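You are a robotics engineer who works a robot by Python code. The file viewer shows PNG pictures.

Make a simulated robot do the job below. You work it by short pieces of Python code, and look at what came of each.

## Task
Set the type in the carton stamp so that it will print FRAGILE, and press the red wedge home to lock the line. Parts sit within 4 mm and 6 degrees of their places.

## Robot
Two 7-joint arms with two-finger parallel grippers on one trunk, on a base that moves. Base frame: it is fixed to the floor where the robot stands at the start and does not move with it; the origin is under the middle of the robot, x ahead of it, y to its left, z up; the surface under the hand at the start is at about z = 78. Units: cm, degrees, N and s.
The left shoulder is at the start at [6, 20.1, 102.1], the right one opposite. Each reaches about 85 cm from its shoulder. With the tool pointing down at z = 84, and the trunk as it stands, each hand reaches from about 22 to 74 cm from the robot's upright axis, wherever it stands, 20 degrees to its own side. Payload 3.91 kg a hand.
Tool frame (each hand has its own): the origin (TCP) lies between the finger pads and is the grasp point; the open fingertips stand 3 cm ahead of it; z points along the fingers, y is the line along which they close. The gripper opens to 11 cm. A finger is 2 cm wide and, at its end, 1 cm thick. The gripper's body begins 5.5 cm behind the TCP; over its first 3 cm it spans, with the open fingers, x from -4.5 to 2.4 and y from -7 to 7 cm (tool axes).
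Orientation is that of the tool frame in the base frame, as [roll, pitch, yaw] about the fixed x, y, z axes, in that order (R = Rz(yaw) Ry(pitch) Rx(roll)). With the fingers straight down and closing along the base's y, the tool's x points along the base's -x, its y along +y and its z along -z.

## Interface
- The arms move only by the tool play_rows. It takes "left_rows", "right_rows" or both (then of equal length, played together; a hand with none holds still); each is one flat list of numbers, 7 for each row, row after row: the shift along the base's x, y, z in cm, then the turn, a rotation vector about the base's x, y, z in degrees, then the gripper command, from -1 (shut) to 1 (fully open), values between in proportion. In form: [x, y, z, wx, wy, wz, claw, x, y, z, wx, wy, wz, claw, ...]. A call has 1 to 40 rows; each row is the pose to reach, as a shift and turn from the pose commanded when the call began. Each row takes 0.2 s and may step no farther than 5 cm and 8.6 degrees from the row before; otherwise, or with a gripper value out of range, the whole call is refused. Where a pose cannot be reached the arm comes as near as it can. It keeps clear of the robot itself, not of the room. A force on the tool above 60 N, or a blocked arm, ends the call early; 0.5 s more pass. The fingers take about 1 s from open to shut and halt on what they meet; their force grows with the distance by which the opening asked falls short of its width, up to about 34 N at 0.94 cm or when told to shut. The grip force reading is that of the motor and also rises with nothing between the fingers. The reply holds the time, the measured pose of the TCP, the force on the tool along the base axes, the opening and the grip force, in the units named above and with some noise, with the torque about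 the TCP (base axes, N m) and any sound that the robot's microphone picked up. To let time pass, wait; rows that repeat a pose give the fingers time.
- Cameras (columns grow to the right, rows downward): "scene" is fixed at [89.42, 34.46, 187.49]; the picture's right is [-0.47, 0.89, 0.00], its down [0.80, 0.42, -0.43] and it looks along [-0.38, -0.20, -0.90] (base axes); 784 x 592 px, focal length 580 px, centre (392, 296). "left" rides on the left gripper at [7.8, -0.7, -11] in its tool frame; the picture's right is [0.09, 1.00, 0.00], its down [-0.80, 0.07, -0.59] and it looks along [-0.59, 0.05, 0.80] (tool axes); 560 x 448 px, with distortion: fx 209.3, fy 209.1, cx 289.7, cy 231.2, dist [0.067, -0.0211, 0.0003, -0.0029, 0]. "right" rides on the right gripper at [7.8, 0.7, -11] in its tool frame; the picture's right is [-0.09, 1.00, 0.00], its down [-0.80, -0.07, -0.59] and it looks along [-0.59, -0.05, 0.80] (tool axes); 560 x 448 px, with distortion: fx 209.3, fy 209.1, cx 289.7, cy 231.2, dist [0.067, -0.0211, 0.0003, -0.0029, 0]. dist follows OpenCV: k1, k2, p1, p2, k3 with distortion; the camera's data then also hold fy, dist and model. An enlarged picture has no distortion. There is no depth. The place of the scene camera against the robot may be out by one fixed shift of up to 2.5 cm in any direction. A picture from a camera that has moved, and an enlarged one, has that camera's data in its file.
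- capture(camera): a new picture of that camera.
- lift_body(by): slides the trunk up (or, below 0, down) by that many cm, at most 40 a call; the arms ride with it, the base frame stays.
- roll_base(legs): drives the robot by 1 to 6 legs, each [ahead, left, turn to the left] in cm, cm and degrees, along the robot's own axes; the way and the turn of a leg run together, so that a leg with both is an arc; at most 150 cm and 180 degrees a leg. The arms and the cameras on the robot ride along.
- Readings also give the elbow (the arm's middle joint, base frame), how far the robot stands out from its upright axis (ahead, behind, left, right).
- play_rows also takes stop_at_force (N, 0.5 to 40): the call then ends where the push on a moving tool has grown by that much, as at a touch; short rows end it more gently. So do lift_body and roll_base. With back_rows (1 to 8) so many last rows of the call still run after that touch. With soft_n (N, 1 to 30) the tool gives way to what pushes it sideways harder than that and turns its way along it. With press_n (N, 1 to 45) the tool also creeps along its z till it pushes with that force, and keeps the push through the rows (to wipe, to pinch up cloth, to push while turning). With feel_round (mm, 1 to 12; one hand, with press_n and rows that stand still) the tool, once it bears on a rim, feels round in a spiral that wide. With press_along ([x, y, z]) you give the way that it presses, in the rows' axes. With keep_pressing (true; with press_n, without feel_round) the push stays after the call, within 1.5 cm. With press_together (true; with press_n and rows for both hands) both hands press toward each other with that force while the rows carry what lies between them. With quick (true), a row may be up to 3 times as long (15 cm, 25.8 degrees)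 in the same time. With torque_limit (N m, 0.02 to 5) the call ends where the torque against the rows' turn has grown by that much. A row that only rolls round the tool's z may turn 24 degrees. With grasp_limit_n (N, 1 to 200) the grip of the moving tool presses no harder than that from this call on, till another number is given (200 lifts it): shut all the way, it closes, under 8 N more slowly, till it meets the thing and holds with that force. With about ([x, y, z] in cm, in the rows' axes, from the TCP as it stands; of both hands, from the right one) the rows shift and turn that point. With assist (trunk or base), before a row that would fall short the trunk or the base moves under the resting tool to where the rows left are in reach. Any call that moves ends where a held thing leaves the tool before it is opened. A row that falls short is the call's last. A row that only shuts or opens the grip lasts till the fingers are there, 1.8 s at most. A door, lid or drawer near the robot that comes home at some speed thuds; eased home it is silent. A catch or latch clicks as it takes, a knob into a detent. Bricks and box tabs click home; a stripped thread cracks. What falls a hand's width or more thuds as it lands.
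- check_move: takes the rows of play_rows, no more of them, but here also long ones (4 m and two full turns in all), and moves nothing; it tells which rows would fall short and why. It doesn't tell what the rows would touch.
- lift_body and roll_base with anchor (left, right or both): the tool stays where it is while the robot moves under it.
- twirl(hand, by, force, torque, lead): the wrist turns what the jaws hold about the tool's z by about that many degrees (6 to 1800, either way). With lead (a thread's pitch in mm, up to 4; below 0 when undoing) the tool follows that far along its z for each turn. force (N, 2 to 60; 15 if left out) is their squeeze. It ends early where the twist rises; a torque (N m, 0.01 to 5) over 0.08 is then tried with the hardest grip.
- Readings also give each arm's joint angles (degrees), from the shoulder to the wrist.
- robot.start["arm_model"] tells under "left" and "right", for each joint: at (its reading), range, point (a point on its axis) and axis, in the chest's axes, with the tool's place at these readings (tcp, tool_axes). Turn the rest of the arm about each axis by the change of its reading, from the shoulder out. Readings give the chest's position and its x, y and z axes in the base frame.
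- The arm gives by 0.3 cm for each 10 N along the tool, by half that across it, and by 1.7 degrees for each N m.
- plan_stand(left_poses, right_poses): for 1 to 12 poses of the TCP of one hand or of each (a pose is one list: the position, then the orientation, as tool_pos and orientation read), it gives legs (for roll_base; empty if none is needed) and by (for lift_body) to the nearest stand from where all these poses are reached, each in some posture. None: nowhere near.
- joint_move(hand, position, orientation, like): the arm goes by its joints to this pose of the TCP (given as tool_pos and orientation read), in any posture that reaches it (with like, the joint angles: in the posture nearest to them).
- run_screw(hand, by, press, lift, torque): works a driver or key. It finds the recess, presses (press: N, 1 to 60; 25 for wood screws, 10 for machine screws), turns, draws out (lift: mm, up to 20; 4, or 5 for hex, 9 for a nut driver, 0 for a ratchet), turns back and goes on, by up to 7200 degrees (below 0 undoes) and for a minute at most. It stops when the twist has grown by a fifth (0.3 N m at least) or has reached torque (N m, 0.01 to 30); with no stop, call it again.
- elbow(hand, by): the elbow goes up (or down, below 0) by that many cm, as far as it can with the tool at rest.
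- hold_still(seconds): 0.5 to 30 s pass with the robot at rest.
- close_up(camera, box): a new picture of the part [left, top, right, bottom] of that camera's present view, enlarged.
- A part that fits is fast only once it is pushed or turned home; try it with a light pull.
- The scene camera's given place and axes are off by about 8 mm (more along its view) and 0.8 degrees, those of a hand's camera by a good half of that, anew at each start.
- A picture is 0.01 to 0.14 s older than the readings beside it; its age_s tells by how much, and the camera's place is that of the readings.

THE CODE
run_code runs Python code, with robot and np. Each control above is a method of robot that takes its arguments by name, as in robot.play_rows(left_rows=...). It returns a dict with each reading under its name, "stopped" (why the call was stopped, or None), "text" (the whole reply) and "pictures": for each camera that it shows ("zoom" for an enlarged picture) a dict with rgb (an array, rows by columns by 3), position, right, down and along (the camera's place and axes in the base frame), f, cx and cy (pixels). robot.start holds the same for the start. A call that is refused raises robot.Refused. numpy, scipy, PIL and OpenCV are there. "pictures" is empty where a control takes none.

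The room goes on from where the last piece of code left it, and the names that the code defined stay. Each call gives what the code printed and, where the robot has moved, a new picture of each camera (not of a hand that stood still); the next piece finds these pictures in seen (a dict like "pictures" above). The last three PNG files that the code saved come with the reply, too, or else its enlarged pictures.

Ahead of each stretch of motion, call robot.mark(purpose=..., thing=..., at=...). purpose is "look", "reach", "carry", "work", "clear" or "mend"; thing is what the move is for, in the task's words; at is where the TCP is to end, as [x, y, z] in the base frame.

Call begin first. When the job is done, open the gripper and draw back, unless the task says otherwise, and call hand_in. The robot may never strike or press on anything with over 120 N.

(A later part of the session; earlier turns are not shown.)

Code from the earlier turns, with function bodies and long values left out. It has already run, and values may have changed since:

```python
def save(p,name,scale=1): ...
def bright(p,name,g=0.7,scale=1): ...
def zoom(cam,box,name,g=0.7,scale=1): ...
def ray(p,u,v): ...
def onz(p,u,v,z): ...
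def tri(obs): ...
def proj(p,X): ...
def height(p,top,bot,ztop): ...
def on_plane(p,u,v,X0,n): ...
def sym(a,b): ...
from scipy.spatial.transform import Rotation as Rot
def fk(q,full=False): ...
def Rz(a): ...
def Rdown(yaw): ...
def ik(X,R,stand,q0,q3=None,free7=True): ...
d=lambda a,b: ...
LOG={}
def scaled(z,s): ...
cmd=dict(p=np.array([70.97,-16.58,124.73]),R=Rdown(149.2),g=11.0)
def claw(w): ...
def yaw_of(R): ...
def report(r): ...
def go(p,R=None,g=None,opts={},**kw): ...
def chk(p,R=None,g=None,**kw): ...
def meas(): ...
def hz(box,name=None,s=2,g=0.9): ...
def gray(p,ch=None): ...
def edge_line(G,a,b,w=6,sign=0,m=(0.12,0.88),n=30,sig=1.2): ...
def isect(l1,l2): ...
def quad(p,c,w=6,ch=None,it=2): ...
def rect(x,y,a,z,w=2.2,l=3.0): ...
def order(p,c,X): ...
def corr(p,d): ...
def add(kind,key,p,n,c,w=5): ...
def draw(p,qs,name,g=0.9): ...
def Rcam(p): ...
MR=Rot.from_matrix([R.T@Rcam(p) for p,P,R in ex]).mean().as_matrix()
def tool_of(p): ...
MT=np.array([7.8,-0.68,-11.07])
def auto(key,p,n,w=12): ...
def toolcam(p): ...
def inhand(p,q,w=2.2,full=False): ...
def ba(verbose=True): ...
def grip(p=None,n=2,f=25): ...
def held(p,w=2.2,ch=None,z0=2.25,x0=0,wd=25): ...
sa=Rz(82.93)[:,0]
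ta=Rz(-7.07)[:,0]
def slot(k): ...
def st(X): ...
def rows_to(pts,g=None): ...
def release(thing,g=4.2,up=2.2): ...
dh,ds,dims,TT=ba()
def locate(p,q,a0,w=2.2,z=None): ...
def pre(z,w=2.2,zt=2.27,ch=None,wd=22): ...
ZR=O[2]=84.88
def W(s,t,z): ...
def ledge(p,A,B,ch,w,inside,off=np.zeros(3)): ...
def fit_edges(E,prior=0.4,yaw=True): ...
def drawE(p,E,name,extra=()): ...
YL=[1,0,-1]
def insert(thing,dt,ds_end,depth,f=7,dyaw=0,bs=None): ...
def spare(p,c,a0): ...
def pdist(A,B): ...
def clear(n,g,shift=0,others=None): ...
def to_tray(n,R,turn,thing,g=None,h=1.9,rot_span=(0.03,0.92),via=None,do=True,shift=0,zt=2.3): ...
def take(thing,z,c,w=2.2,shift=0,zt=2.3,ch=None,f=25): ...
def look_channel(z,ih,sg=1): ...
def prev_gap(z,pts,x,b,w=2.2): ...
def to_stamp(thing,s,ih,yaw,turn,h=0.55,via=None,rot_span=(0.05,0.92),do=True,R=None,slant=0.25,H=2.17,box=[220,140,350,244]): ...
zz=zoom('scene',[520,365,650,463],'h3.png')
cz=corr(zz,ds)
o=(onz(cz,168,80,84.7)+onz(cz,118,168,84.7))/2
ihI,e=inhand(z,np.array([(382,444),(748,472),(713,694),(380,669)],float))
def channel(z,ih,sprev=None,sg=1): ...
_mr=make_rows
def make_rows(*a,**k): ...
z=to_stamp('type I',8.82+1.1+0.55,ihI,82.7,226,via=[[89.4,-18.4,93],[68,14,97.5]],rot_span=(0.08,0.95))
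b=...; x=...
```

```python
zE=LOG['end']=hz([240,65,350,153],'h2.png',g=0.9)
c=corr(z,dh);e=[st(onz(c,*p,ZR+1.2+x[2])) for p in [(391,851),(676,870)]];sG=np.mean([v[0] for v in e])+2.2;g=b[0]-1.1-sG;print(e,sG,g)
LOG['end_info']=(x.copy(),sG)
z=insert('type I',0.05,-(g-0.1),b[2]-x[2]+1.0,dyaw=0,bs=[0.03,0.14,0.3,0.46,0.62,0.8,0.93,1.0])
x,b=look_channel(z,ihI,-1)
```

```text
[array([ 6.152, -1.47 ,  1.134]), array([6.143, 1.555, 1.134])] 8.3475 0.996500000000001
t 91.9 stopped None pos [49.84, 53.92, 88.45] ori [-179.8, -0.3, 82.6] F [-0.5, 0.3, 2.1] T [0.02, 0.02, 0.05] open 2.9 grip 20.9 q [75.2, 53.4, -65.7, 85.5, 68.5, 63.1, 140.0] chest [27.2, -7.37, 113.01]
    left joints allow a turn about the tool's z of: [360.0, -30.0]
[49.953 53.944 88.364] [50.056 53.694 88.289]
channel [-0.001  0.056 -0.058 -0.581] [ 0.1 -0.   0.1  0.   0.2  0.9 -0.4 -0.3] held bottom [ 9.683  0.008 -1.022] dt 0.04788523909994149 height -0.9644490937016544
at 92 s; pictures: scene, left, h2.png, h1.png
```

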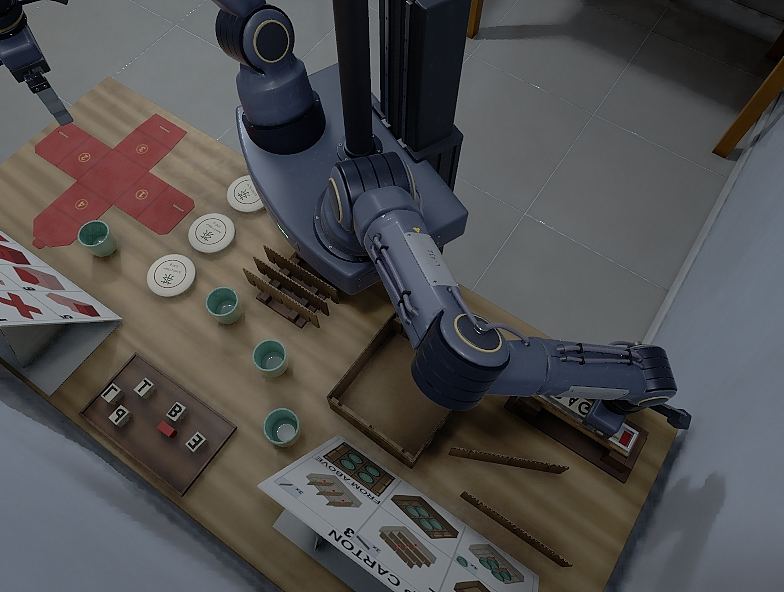

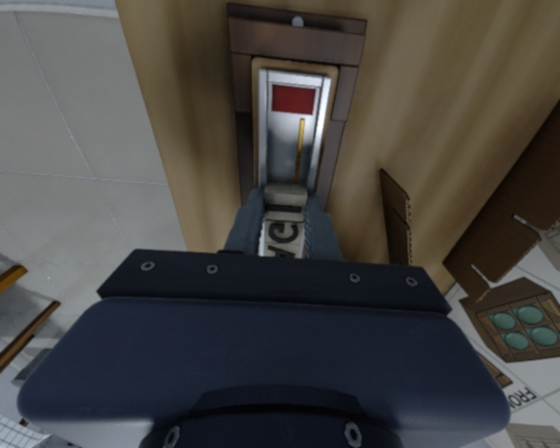

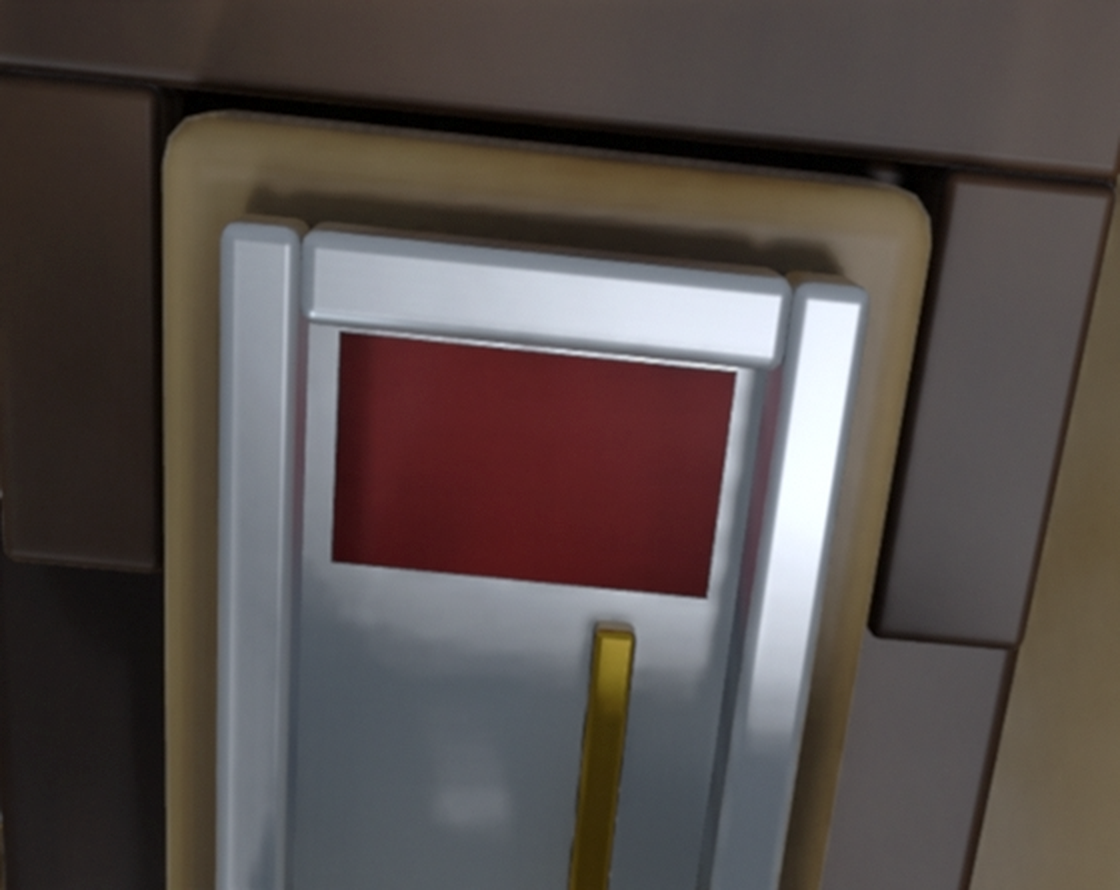

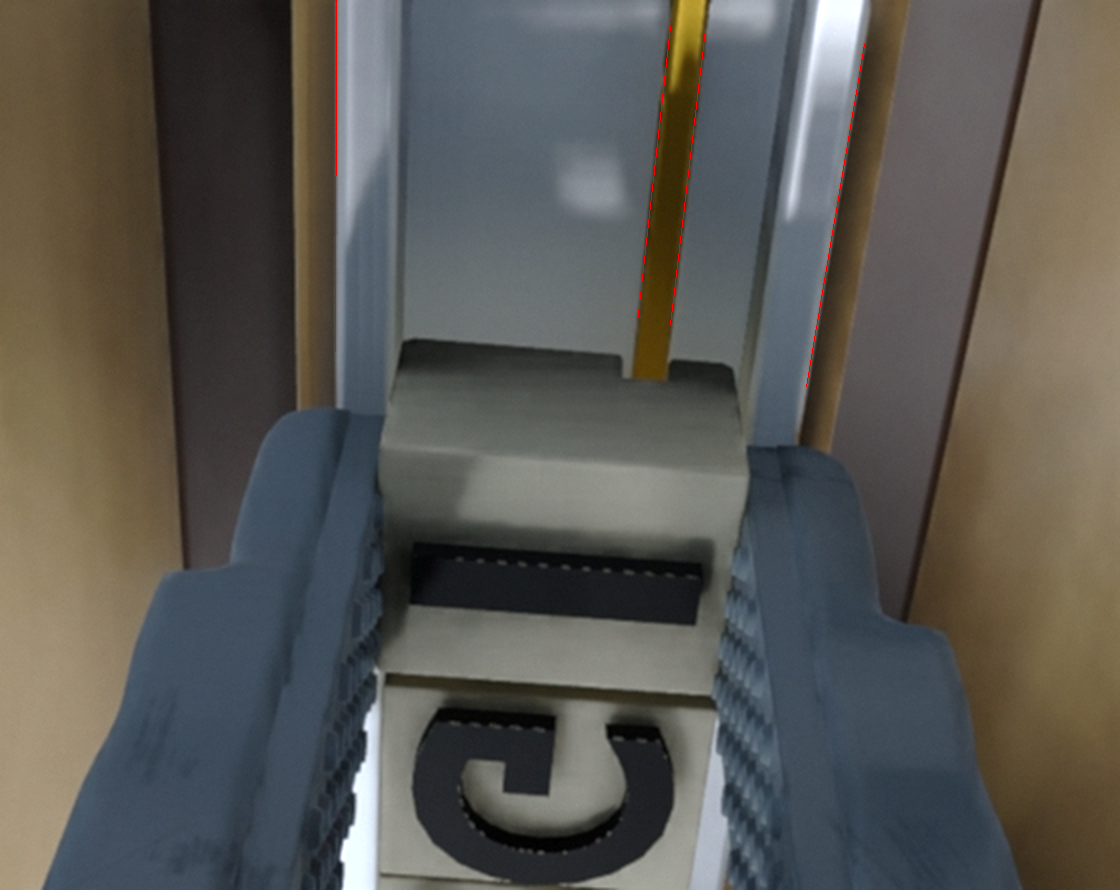

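```python
r=release('type I')
MT0,MR0=MT.copy(),MR.copy()
Ry=lambda a:Rot.from_euler('y',a,degrees=True).as_matrix()
def set_lean(a):
    global MT,MR,LEAN
    LEAN=a;MT=Ry(a)@MT0;MR=Ry(a)@MR0
def take(thing,z,c,w=2.2,shift=0,zt=2.3,ch=None,f=25):
    q=quad(z,c,5,ch);x,e=inhand(z,q,w);print('in hand',x,e)
    assert e<3 and abs(x[0]+shift)<0.8 and abs(x[1])<0.8
    d=cmd['R']@Ry(-LEAN)@(x[:3]-[-shift,0,zt]);tg=cmd['p']+d;dy=-x[3]*0.7
    robot.mark(purpose='reach',thing=thing,at=[float(v) for v in tg])
    rows=[]
    for a in (0.12,0.45,0.8,1.0): rows+=[d[0],d[1],d[2]*a,0,0,dy,claw(cmd['g'])]
    rows+=[*d,0,0,dy,-1]
    r=robot.play_rows(left_rows=[float(v) for v in rows],grasp_limit_n=f);cmd.update(p=tg,g=0,R=Rz(dy)@cmd['R']);report(r)
    z=LOG[thing+'_held']=hz([220,140,350,244],'h1.png',g=0.8);print(tool_of(z)[0],cmd['p']);return z
set_lean(10)
OFFT=np.array([0,0,-0.2])
z=to_tray('L',Rdown(260.96)@Ry(10),-182,'type L',via=[[51.5,51,96],[67,13,97.5]],rot_span=(0.02,0.88),shift=-0.1,h=2.0)
zz=zoom('scene',[520,365,650,463],'h3.png')
```

```text
t 93.6 stopped None pos [49.91, 54.07, 90.57] ori [-179.9, -0.2, 82.8] F [-0.2, 0.1, -0.8] T [-0.02, -0.03, 0.03] open 4.21 grip 0.1 q [74.3, 51.1, -67.3, 85.7, 66.3, 64.8, 141.0] chest [27.2, -7.38, 113.01]
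    left joints allow a turn about the tool's z of: [360.0, -30.0]
27 rows: every row is in reach
t 100.0 stopped None pos [85.43, -26.32, 84.51] ori [-179.9, -10.0, -99.1] F [0.1, 0.1, 0.1] T [0.02, 0.03, 0.0] open 4.21 grip 0.0 q [-24.3, 75.4, -46.0, 71.6, 47.5, 47.5, 85.8] chest [27.45, -7.71, 113.05]
    left joints allow a turn about the tool's z of: [310.0, -90.0]
[ 85.434 -26.385  84.541] [ 85.383 -26.402  84.378]
at 100 s; pictures: scene, left, h1.png, h3.png
```

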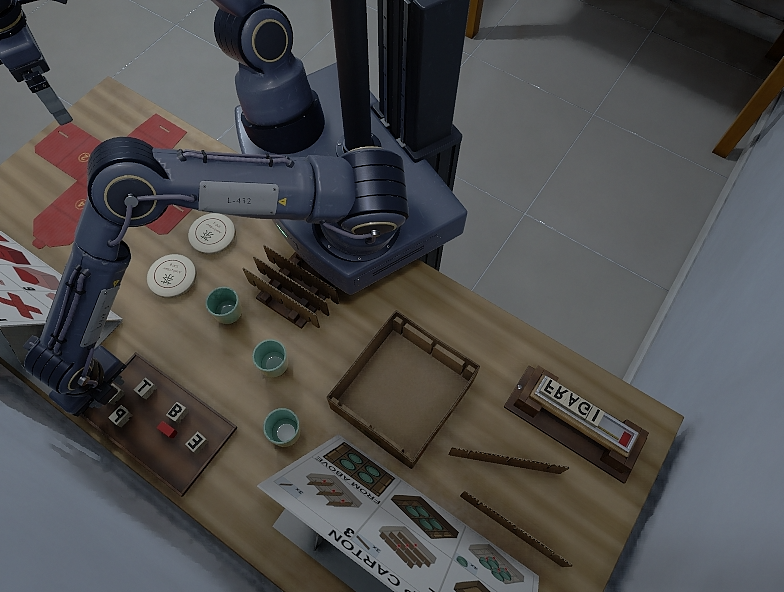

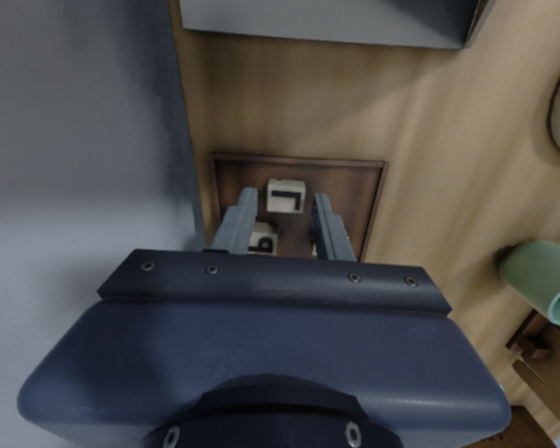

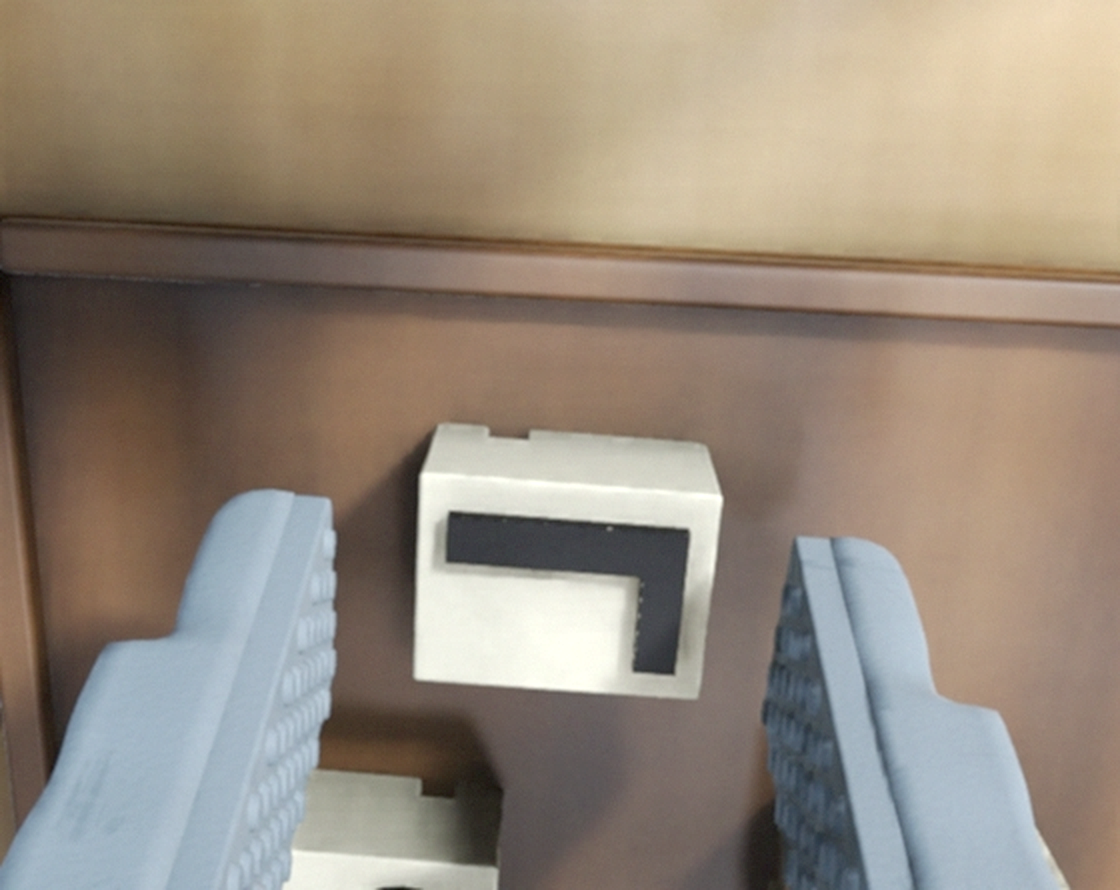

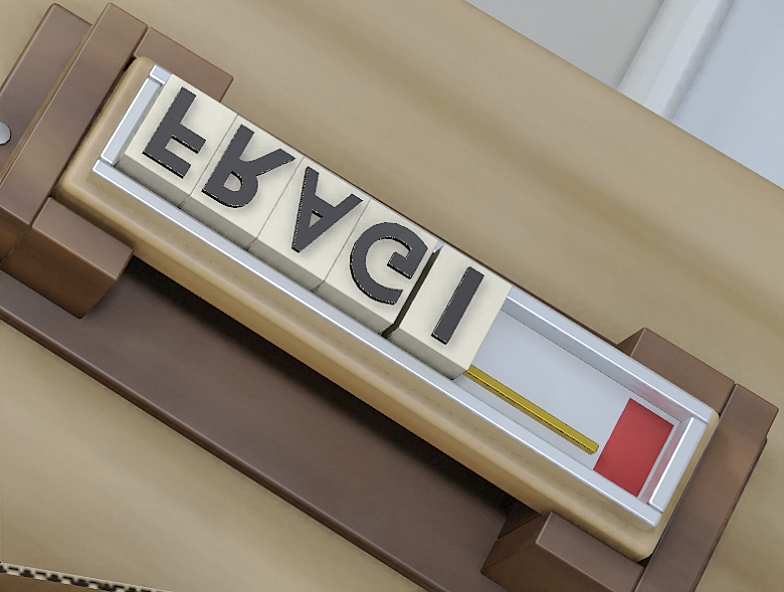

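```python
z=take('type L',z,[(418,472),(723,495),(698,699),(413,679)],shift=-0.55,zt=2.25)
```

```text
in hand [ 0.356  0.093  4.192 -0.194] 0.58
t 102.6 stopped None pos [85.29, -26.03, 82.58] ori [179.8, -9.9, -99.1] F [-0.7, -0.2, 1.0] T [-0.04, 0.03, 0.0] open 2.88 grip 20.0 q [-22.9, 77.1, -45.0, 71.2, 48.0, 46.0, 85.0] chest [27.43, -7.71, 113.05]
    left joints allow a turn about the tool's z of: [310.0, -90.0]
[ 85.303 -26.128  82.551] [ 85.322 -26.196  82.436]
at 103 s; pictures: scene, left, h1.png
```

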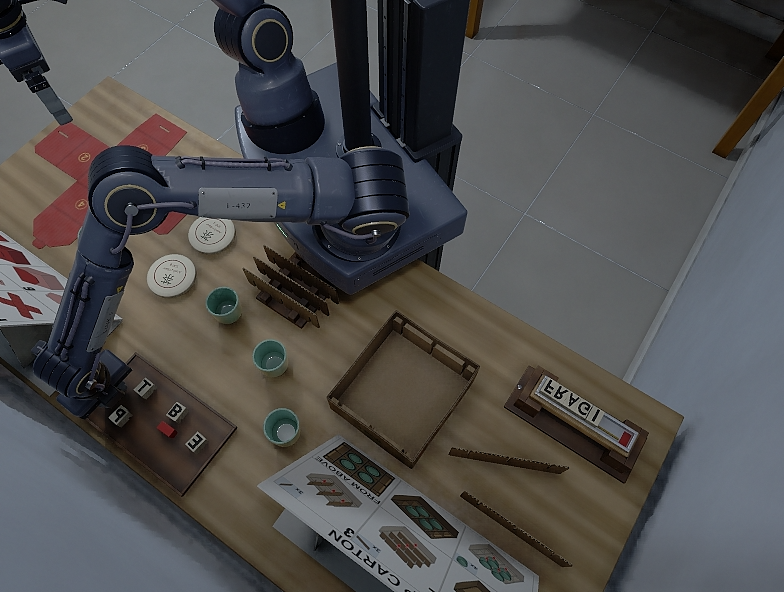

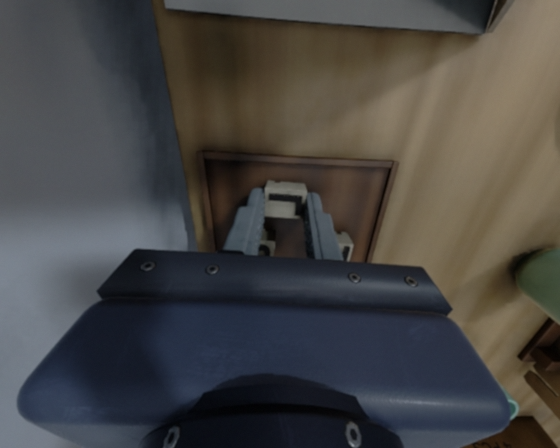

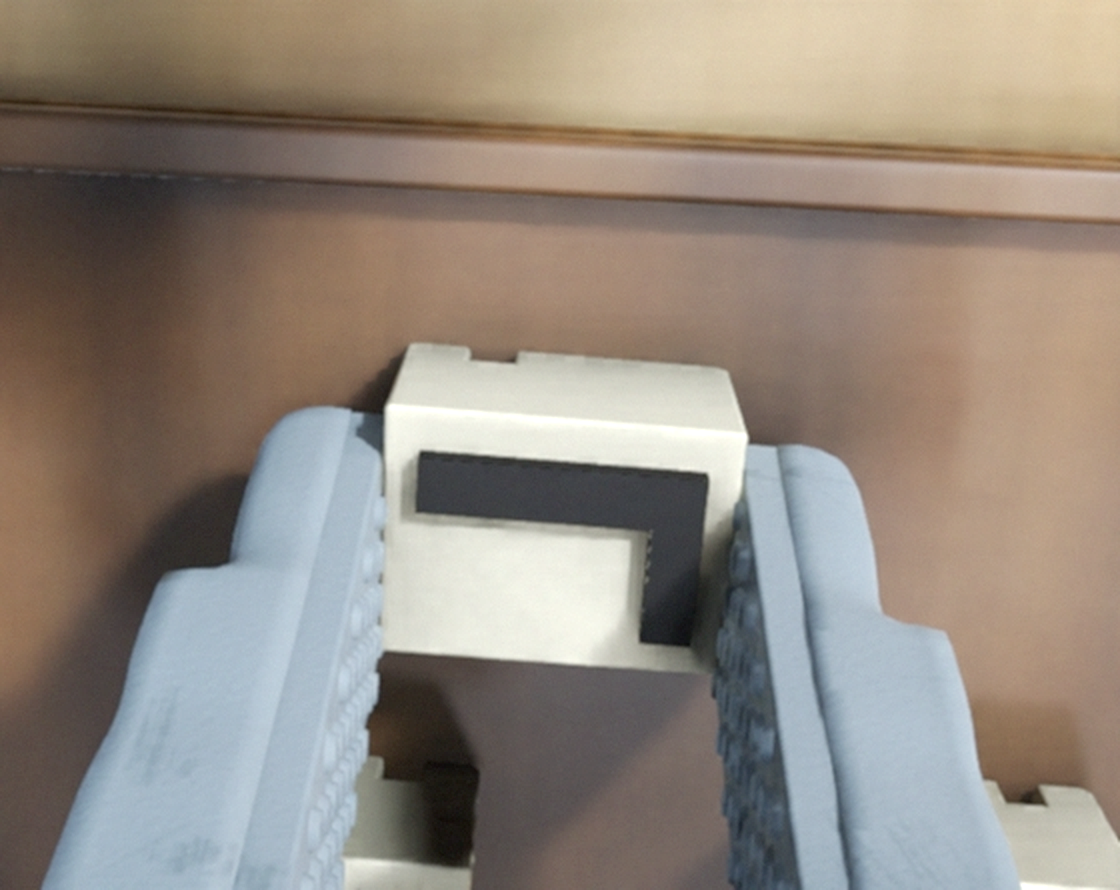

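```python
ihL,e=inhand(z,np.array([(385,405),(748,434),(713,673),(381,649)],float));print(ihL,e)
OFFS=np.array([0.2,-0.2,-0.2])
z=to_stamp('type L',11.25+1.1+0.55,Ry(-10)@ihL[:3],None,2,R=Rdown(-97.4)@Ry(10),via=[[85,-25.7,93],[68,12,97]],rot_span=(0.1,0.9))
if z: x,b=look_channel(z,ihL)
```

```text
[0.567 0.01  2.527 0.063] 2.54
30 every row is in reach
t 109.5 stopped None pos [50.63, 57.72, 90.12] ori [179.9, -10.2, -97.6] F [-0.6, 0.3, -0.4] T [0.02, -0.03, -0.04] open 2.88 grip 20.4 q [89.9, 51.7, -48.5, 63.8, 47.5, 74.0, -23.2] chest [27.34, -7.38, 113.04]
    left joints allow a turn about the tool's z of: [160.0, -200.0]
[50.708 57.675 90.019] [50.63  57.476 89.927]
channel [-0.002  0.201  0.005 -0.488] [-0.   0.1 -0.   0. ] held bottom [12.927  0.275  0.444] dt -0.07390595487480317 height 0.4392251869162442
at 110 s; pictures: scene, left, h1.png
```

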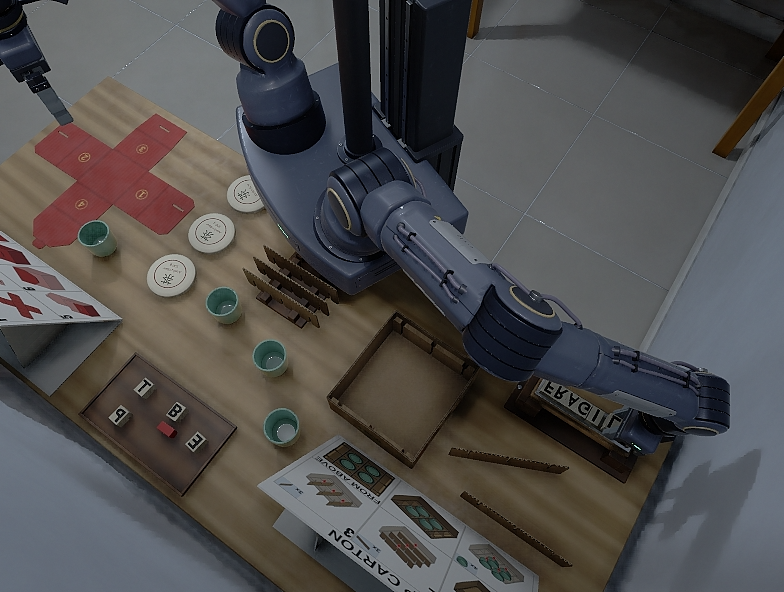

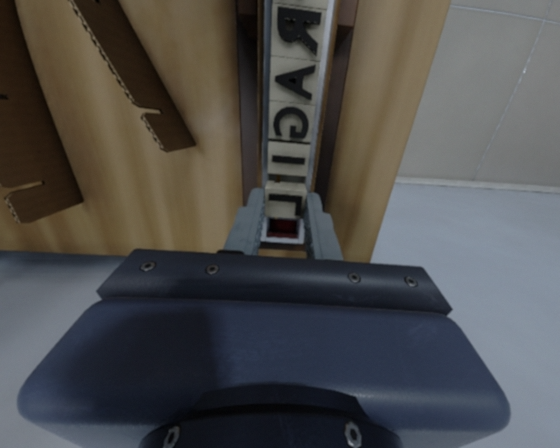

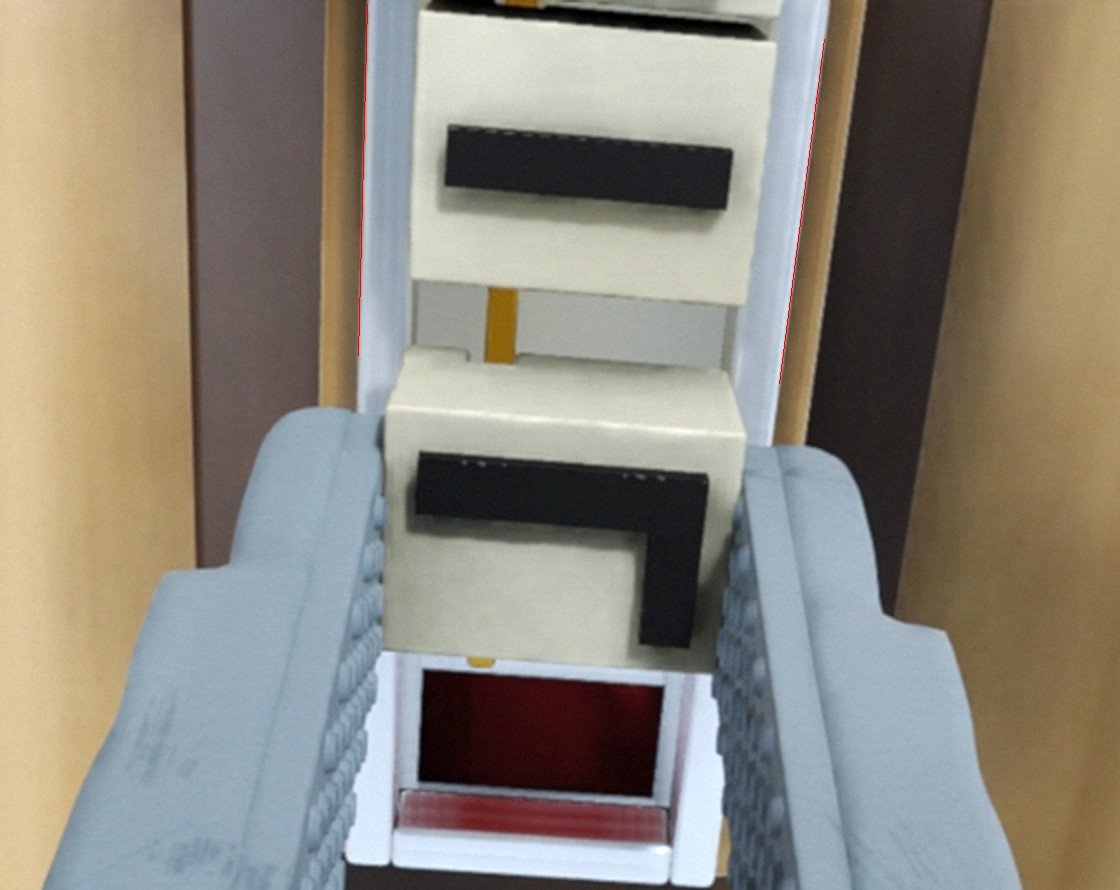

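```python
g=prev_gap(z,[(410,279),(744,305)],x,b)
c=corr(z,dh)
print('I near',st(onz(c,600,27,ZR+1.2)),'G far',st(onz(c,760,17,ZR+1.2)),'end wall top inner',st(onz(c,530,836,ZR)),'base',st(onz(c,535,798,ZR-1)),'red',st(onz(c,540,678,ZR-1)),st(onz(c,537,789,ZR-1)),'rib end',st(onz(c,481,666,ZR-.7)))
z=insert('type L',-0.05,-(g+0.04),b[2]-x[2]+1.02,dyaw=0,bs=[0.03,0.12,0.26,0.42,0.58,0.76,0.92,1.0])
x,b=look_channel(z,ihL)
```

```text
prev far edge [array([11.058,  1.707,  1.205]), array([11.069, -1.261,  1.205])] gap 0.7634999999999987
I near [8.882 0.192 1.2  ] G far [ 8.705 -1.13   1.2  ] end wall top inner [17.212  0.306  0.   ] base [17.255  0.264 -1.   ] red [15.755  0.298 -1.   ] [17.138  0.248 -1.   ] rib end [15.528  0.952 -0.7  ]
t 111.5 stopped None pos [50.42, 57.11, 88.71] ori [179.9, -10.2, -97.6] F [0.9, -0.2, -0.5] T [-0.02, 0.02, 0.02] open 2.88 grip 20.4 q [89.5, 52.3, -47.9, 65.7, 48.0, 71.8, -24.1] chest [27.35, -7.38, 113.04]
    left joints allow a turn about the tool's z of: [180.0, -200.0]
[50.472 57.067 88.69 ] [50.482 56.684 88.467]
channel [-0.001  0.12   0.076 -0.534] [-0.1  0.1 -0.   0. ] held bottom [12.291  0.115 -0.884] dt 0.005240989542692309 height -0.9596163272193898
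at 112 s; pictures: scene, left, h1.png
```

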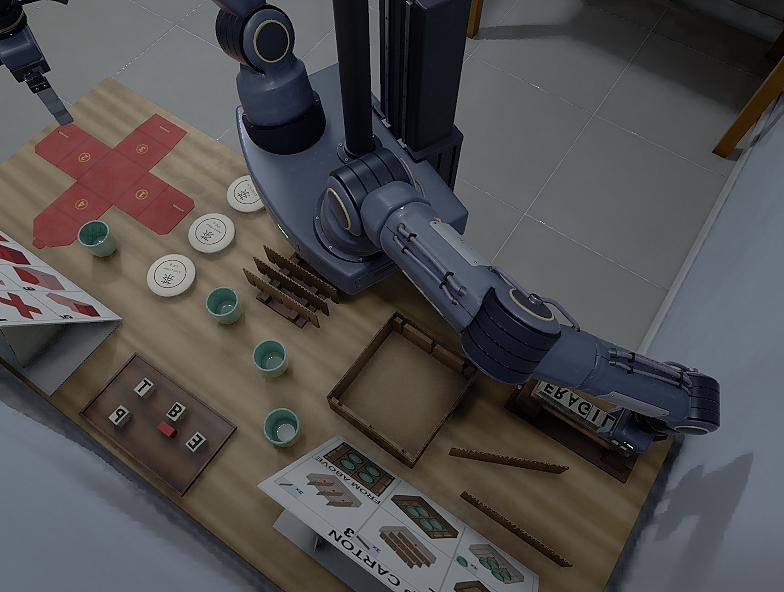

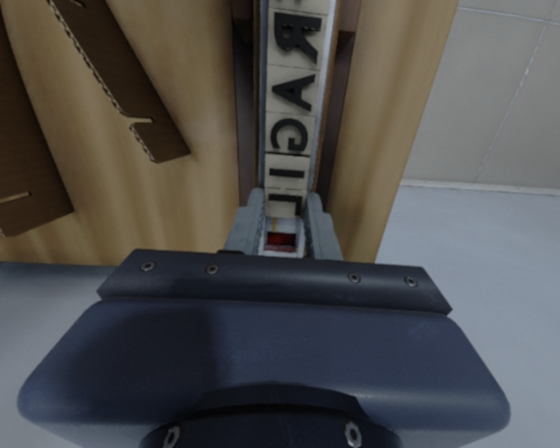

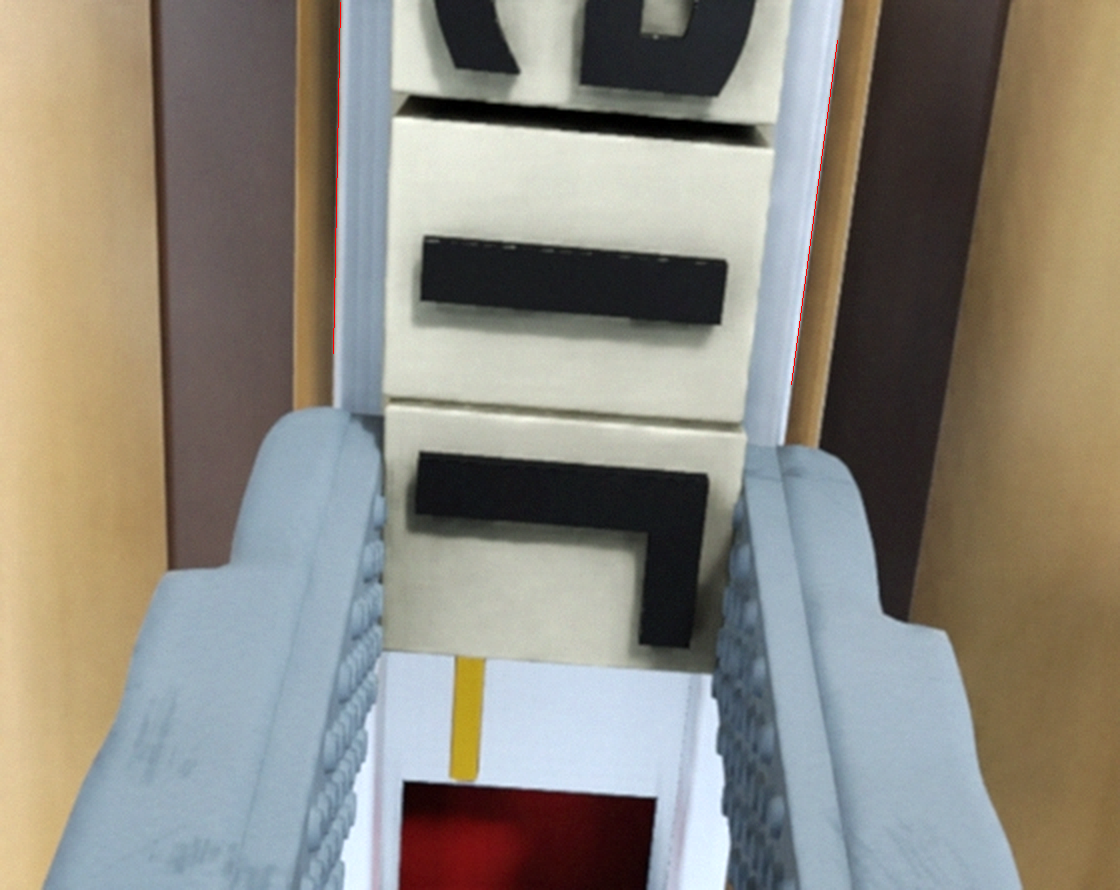

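```python
r=release('type L')
set_lean(0)
OFFT=np.array([0,-0.05,-0.2])
z=to_tray('E',76.85,-186,'type E',via=[[52,53,96],[70,15,97]],rot_span=(0.02,0.92))
zz=zoom('scene',[520,365,650,463],'h3.png')
```

```text
t 113.1 stopped None pos [50.48, 56.76, 90.94] ori [179.9, -10.2, -97.2] F [-0.3, 0.3, 0.8] T [0.0, 0.02, 0.03] open 4.18 grip 0.1 q [88.8, 49.7, -48.7, 66.7, 46.7, 73.3, -23.5] chest [27.34, -7.39, 113.05]
    left joints allow a turn about the tool's z of: [160.0, -200.0]
27 rows: every row is in reach
t 119.7 stopped None pos [85.36, -7.24, 84.42] ori [179.8, -0.2, 76.8] F [0.3, -0.1, -0.1] T [0.0, -0.02, -0.01] open 4.18 grip 0.1 q [4.2, 53.0, -16.1, 91.8, -13.0, 32.0, -75.1] chest [27.33, -7.48, 113.15]
    left joints allow a turn about the tool's z of: [130.0, -300.0]
[85.366 -7.309 84.442] [85.568 -7.602 84.33 ]
at 120 s; pictures: scene, left, h1.png, h3.png
```

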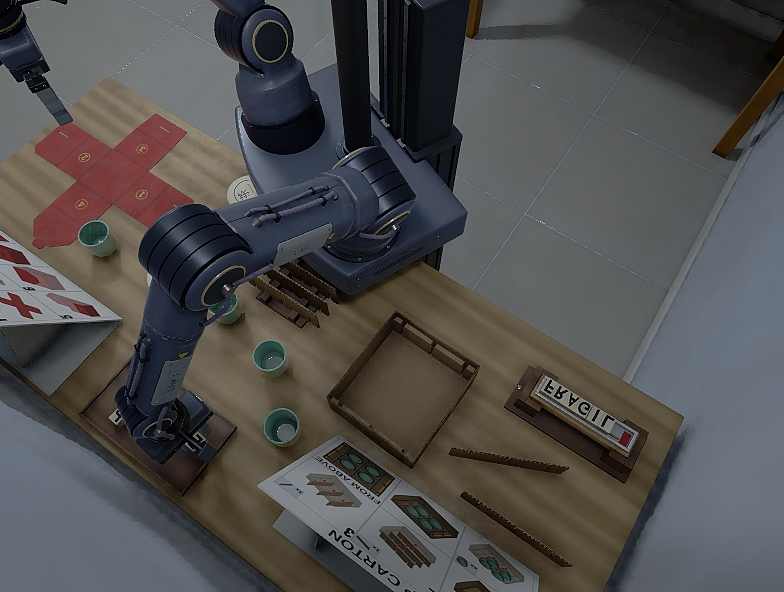

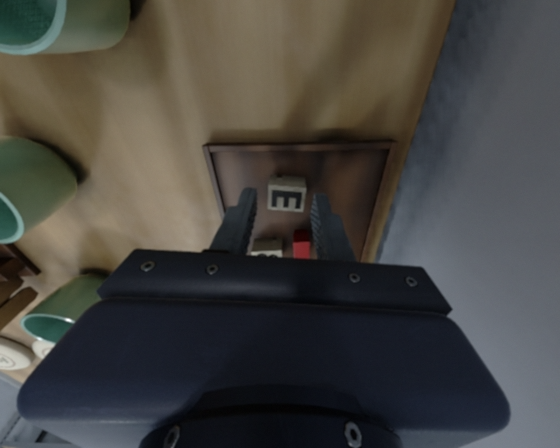

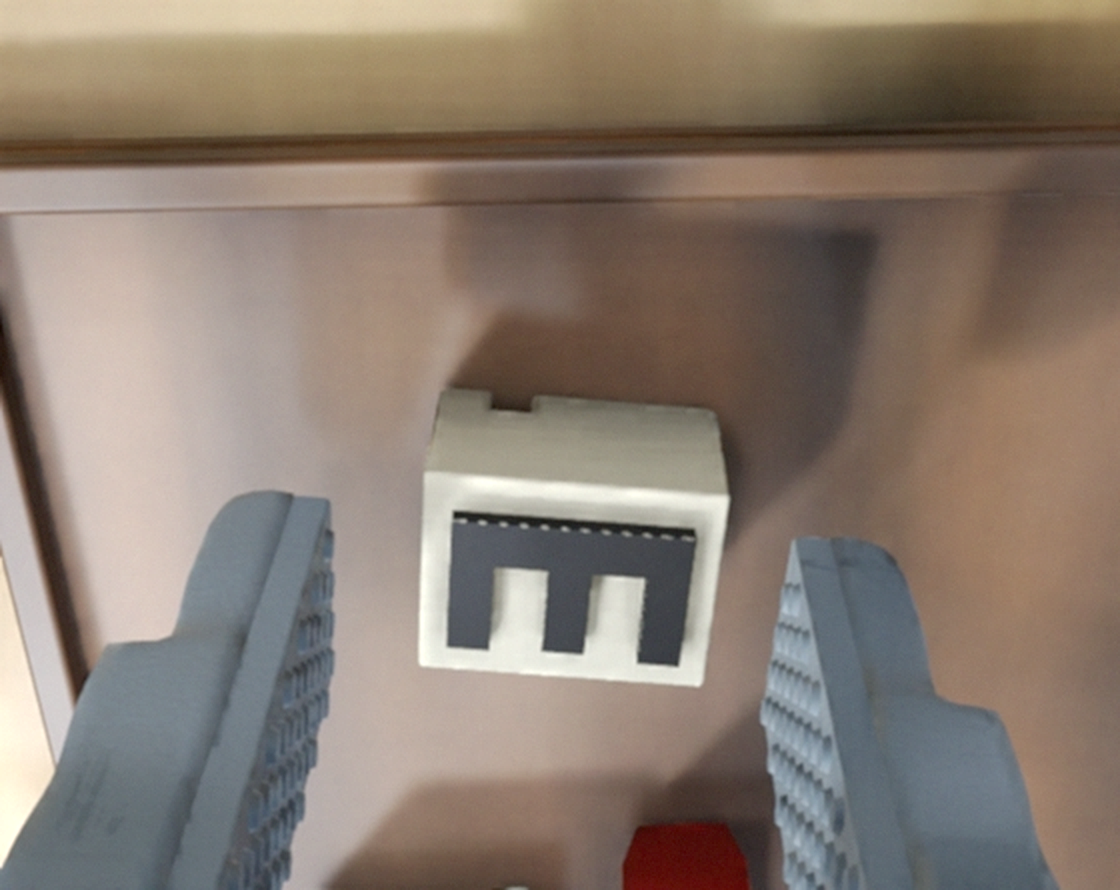

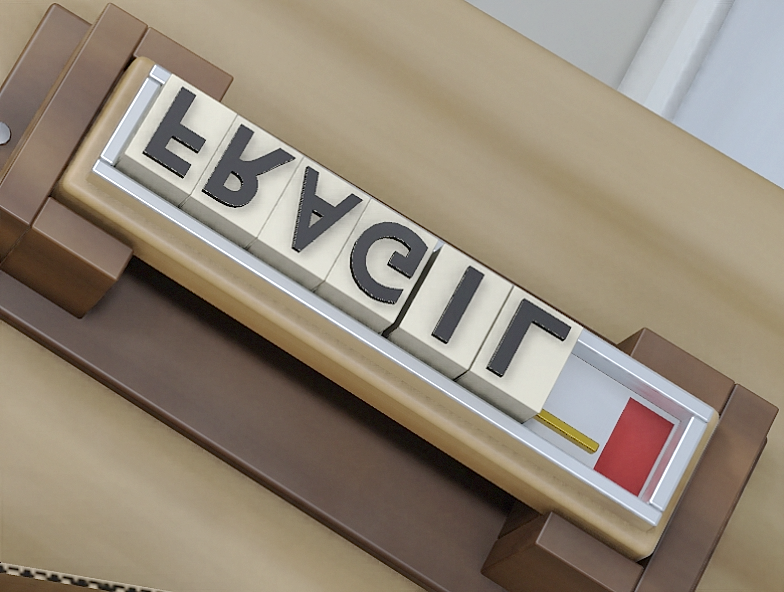

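```python
z=take('type E',z,[(424,471),(730,496),(702,687),(419,665)],shift=-0.05,zt=2.27)
```

```text
in hand [-0.313  0.134  4.199  0.045] 0.49
t 122.6 stopped None pos [85.44, -7.77, 82.62] ori [-180.0, -0.2, 76.8] F [-1.6, 1.0, 2.1] T [-0.02, -0.05, -0.02] open 2.9 grip 20.4 q [4.7, 56.0, -15.8, 90.1, -13.1, 30.7, -74.5] chest [27.32, -7.48, 113.16]
    left joints allow a turn about the tool's z of: [130.0, -300.0]
[85.54  -7.718 82.562] [85.616 -7.986 82.401]
at 123 s; pictures: scene, left, h1.png
```

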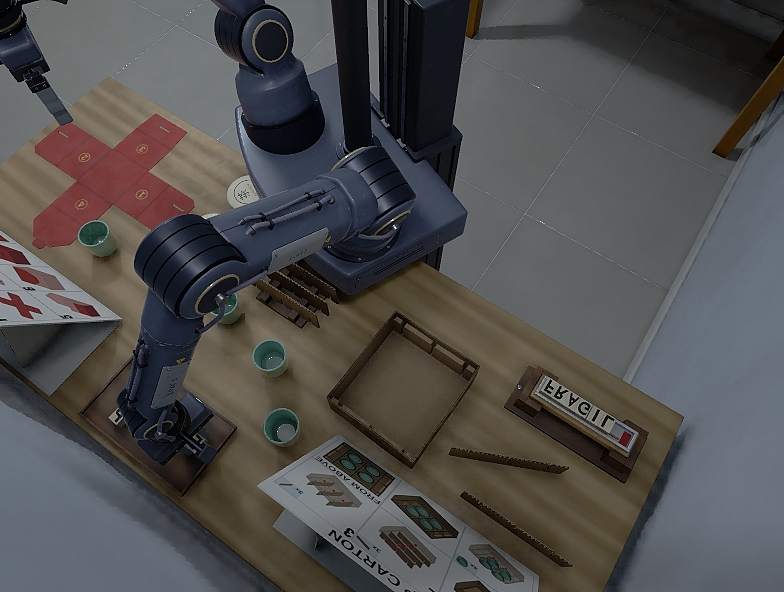

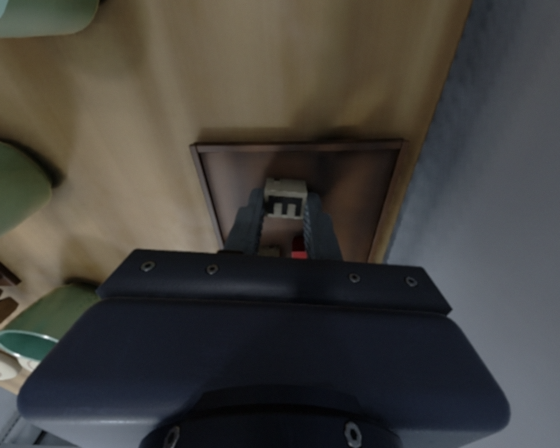

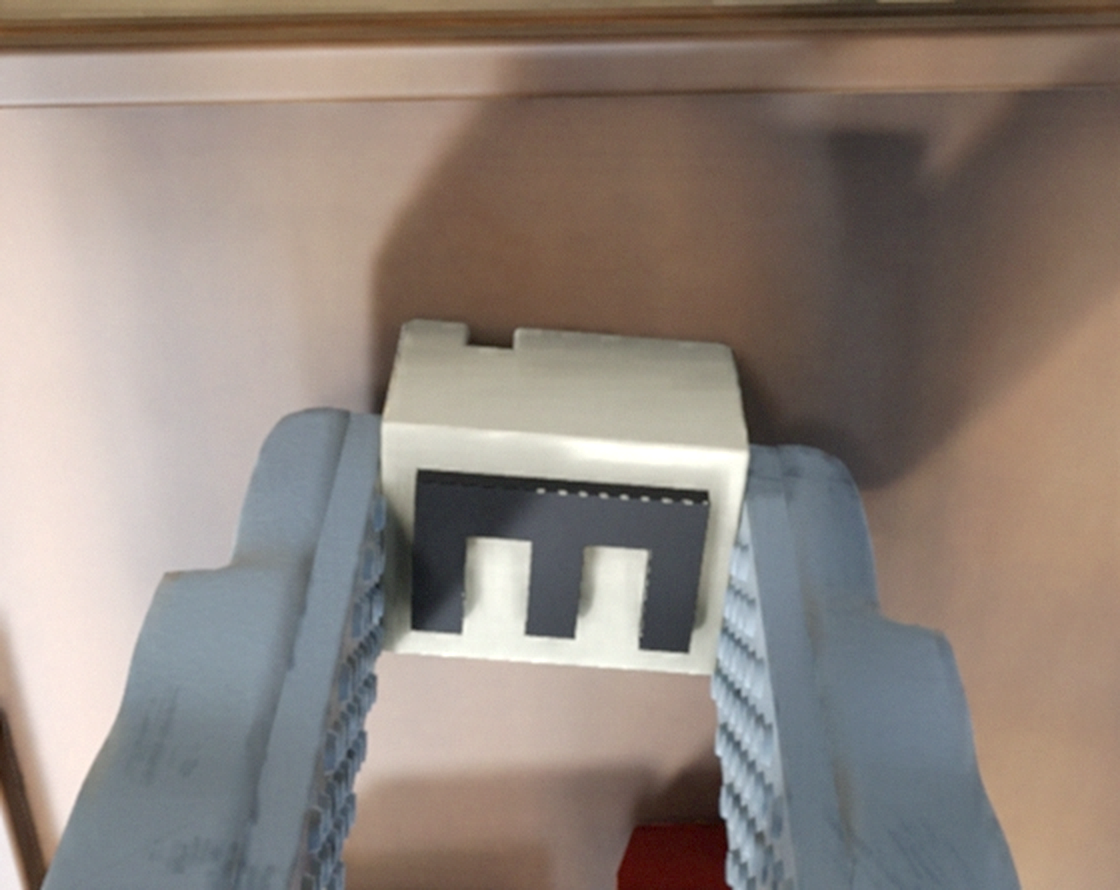

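```python
ihE,e=inhand(z,np.array([(382,421),(749,452),(715,675),(381,651)],float));print(ihE,e)
OFFS=np.array([0.18,-0.22,-0.2])
z=to_stamp('type E',13.35+1.1+0.5,ihE,-97.5,186,via=[[85.2,-7.7,93],[70,15,97]],rot_span=(0.06,0.93))
if z: x,b=look_channel(z,ihE)
```

```text
[0.131 0.012 2.388 0.009] 1.88
31 every row is in reach
t 129.6 stopped None pos [50.71, 59.33, 90.0] ori [-180.0, 0.0, -97.6] F [0.3, 0.5, 0.3] T [-0.01, 0.03, 0.01] open 2.9 grip 20.0 q [86.8, 49.6, -50.6, 70.3, 53.2, 62.9, -27.7] chest [27.46, -7.49, 113.13]
    left joints allow a turn about the tool's z of: [180.0, -200.0]
[50.829 59.251 89.972] [50.808 59.057 89.788]
channel [-0.001  0.121  0.051 -0.598] [-0.1  0.1  0.  -0. ] held bottom [14.946  0.203  0.535] dt -0.08184485955157188 height 0.48416553085168024
at 130 s; pictures: scene, left, h1.png
```

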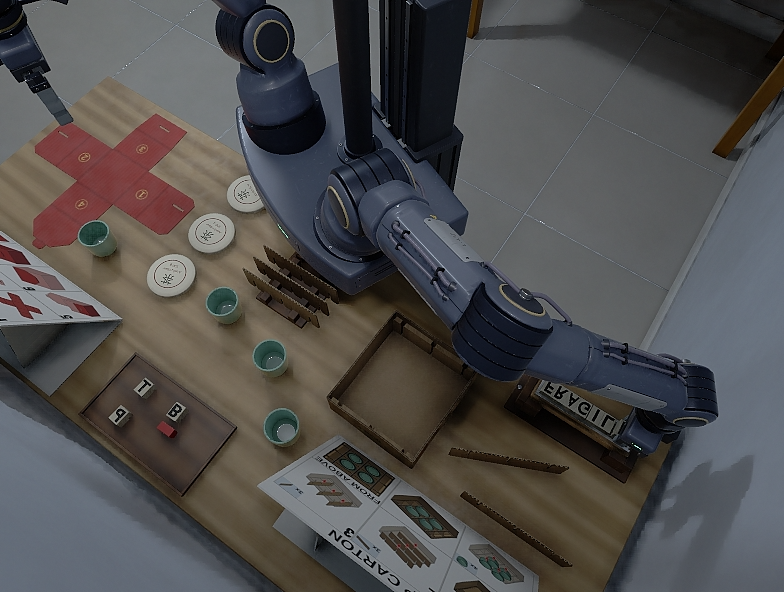

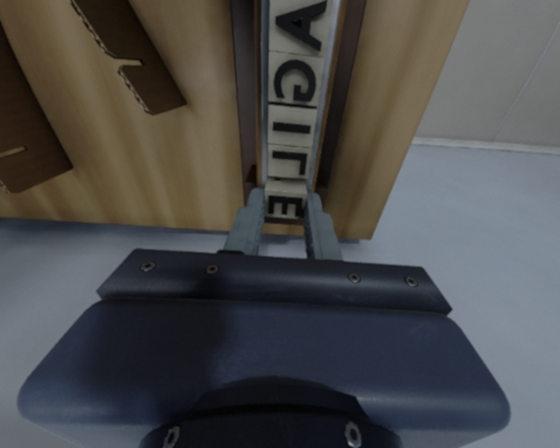

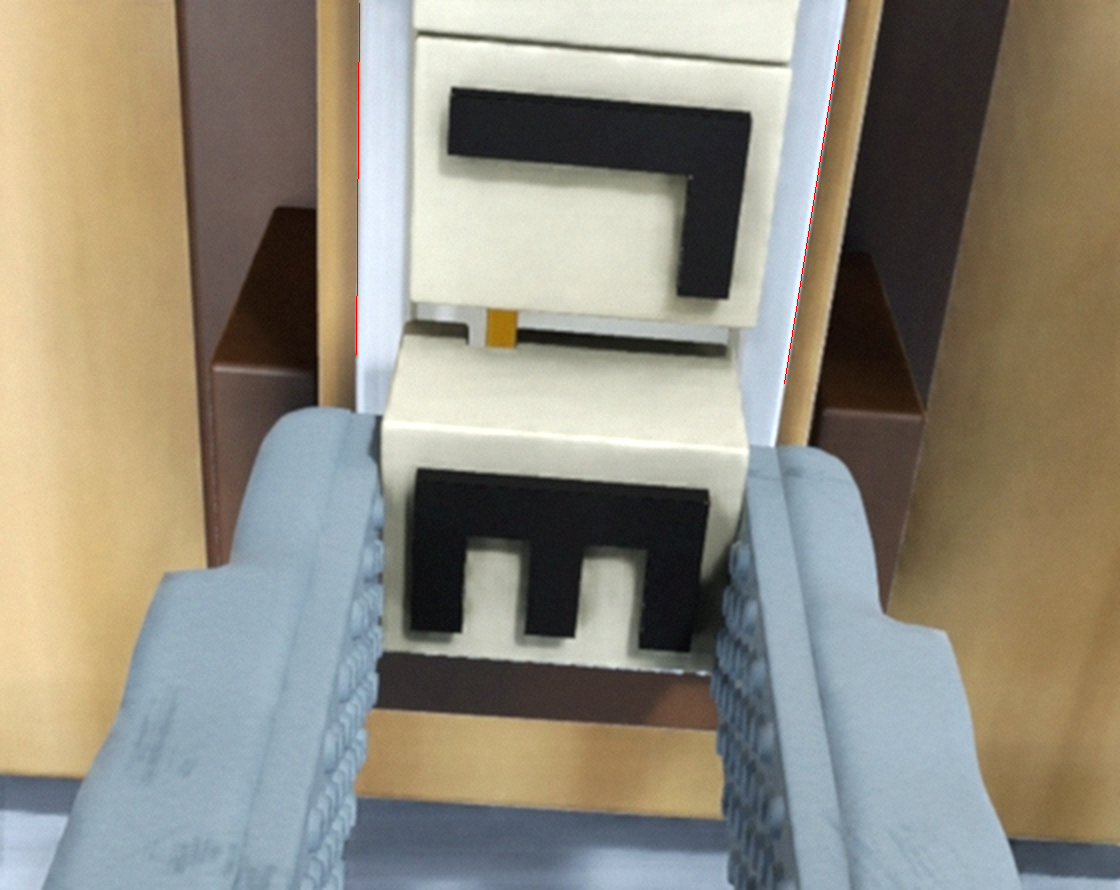

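```python
g=prev_gap(z,[(410,301),(754,327)],x,b)
z=insert('type E',-0.06,-(g+0.08),b[2]-x[2]+1.02,dyaw=0,bs=[0.03,0.12,0.26,0.42,0.58,0.76,0.92,1.0])
x,b=look_channel(z,ihE)
```

```text
prev far edge [array([13.379,  1.601,  1.251]), array([13.385, -1.388,  1.251])] gap 0.4640000000000004
t 131.4 stopped None pos [50.52, 58.61, 88.46] ori [-180.0, 0.0, -97.6] F [-0.4, -0.9, 3.9] T [-0.1, 0.02, -0.01] open 2.9 grip 20.0 q [86.8, 50.4, -49.6, 71.8, 54.0, 60.7, -28.8] chest [27.45, -7.51, 113.14]
    left joints allow a turn about the tool's z of: [180.0, -200.0]
[50.662 58.632 88.476] [50.682 58.524 88.283]
channel [-0.001  0.128  0.032 -0.289] [-0.   0.1 -0.  -0. ] held bottom [14.31   0.112 -0.962] dt 0.015630530244175447 height -0.9935446554420543
at 131 s; pictures: scene, left, h1.png
```

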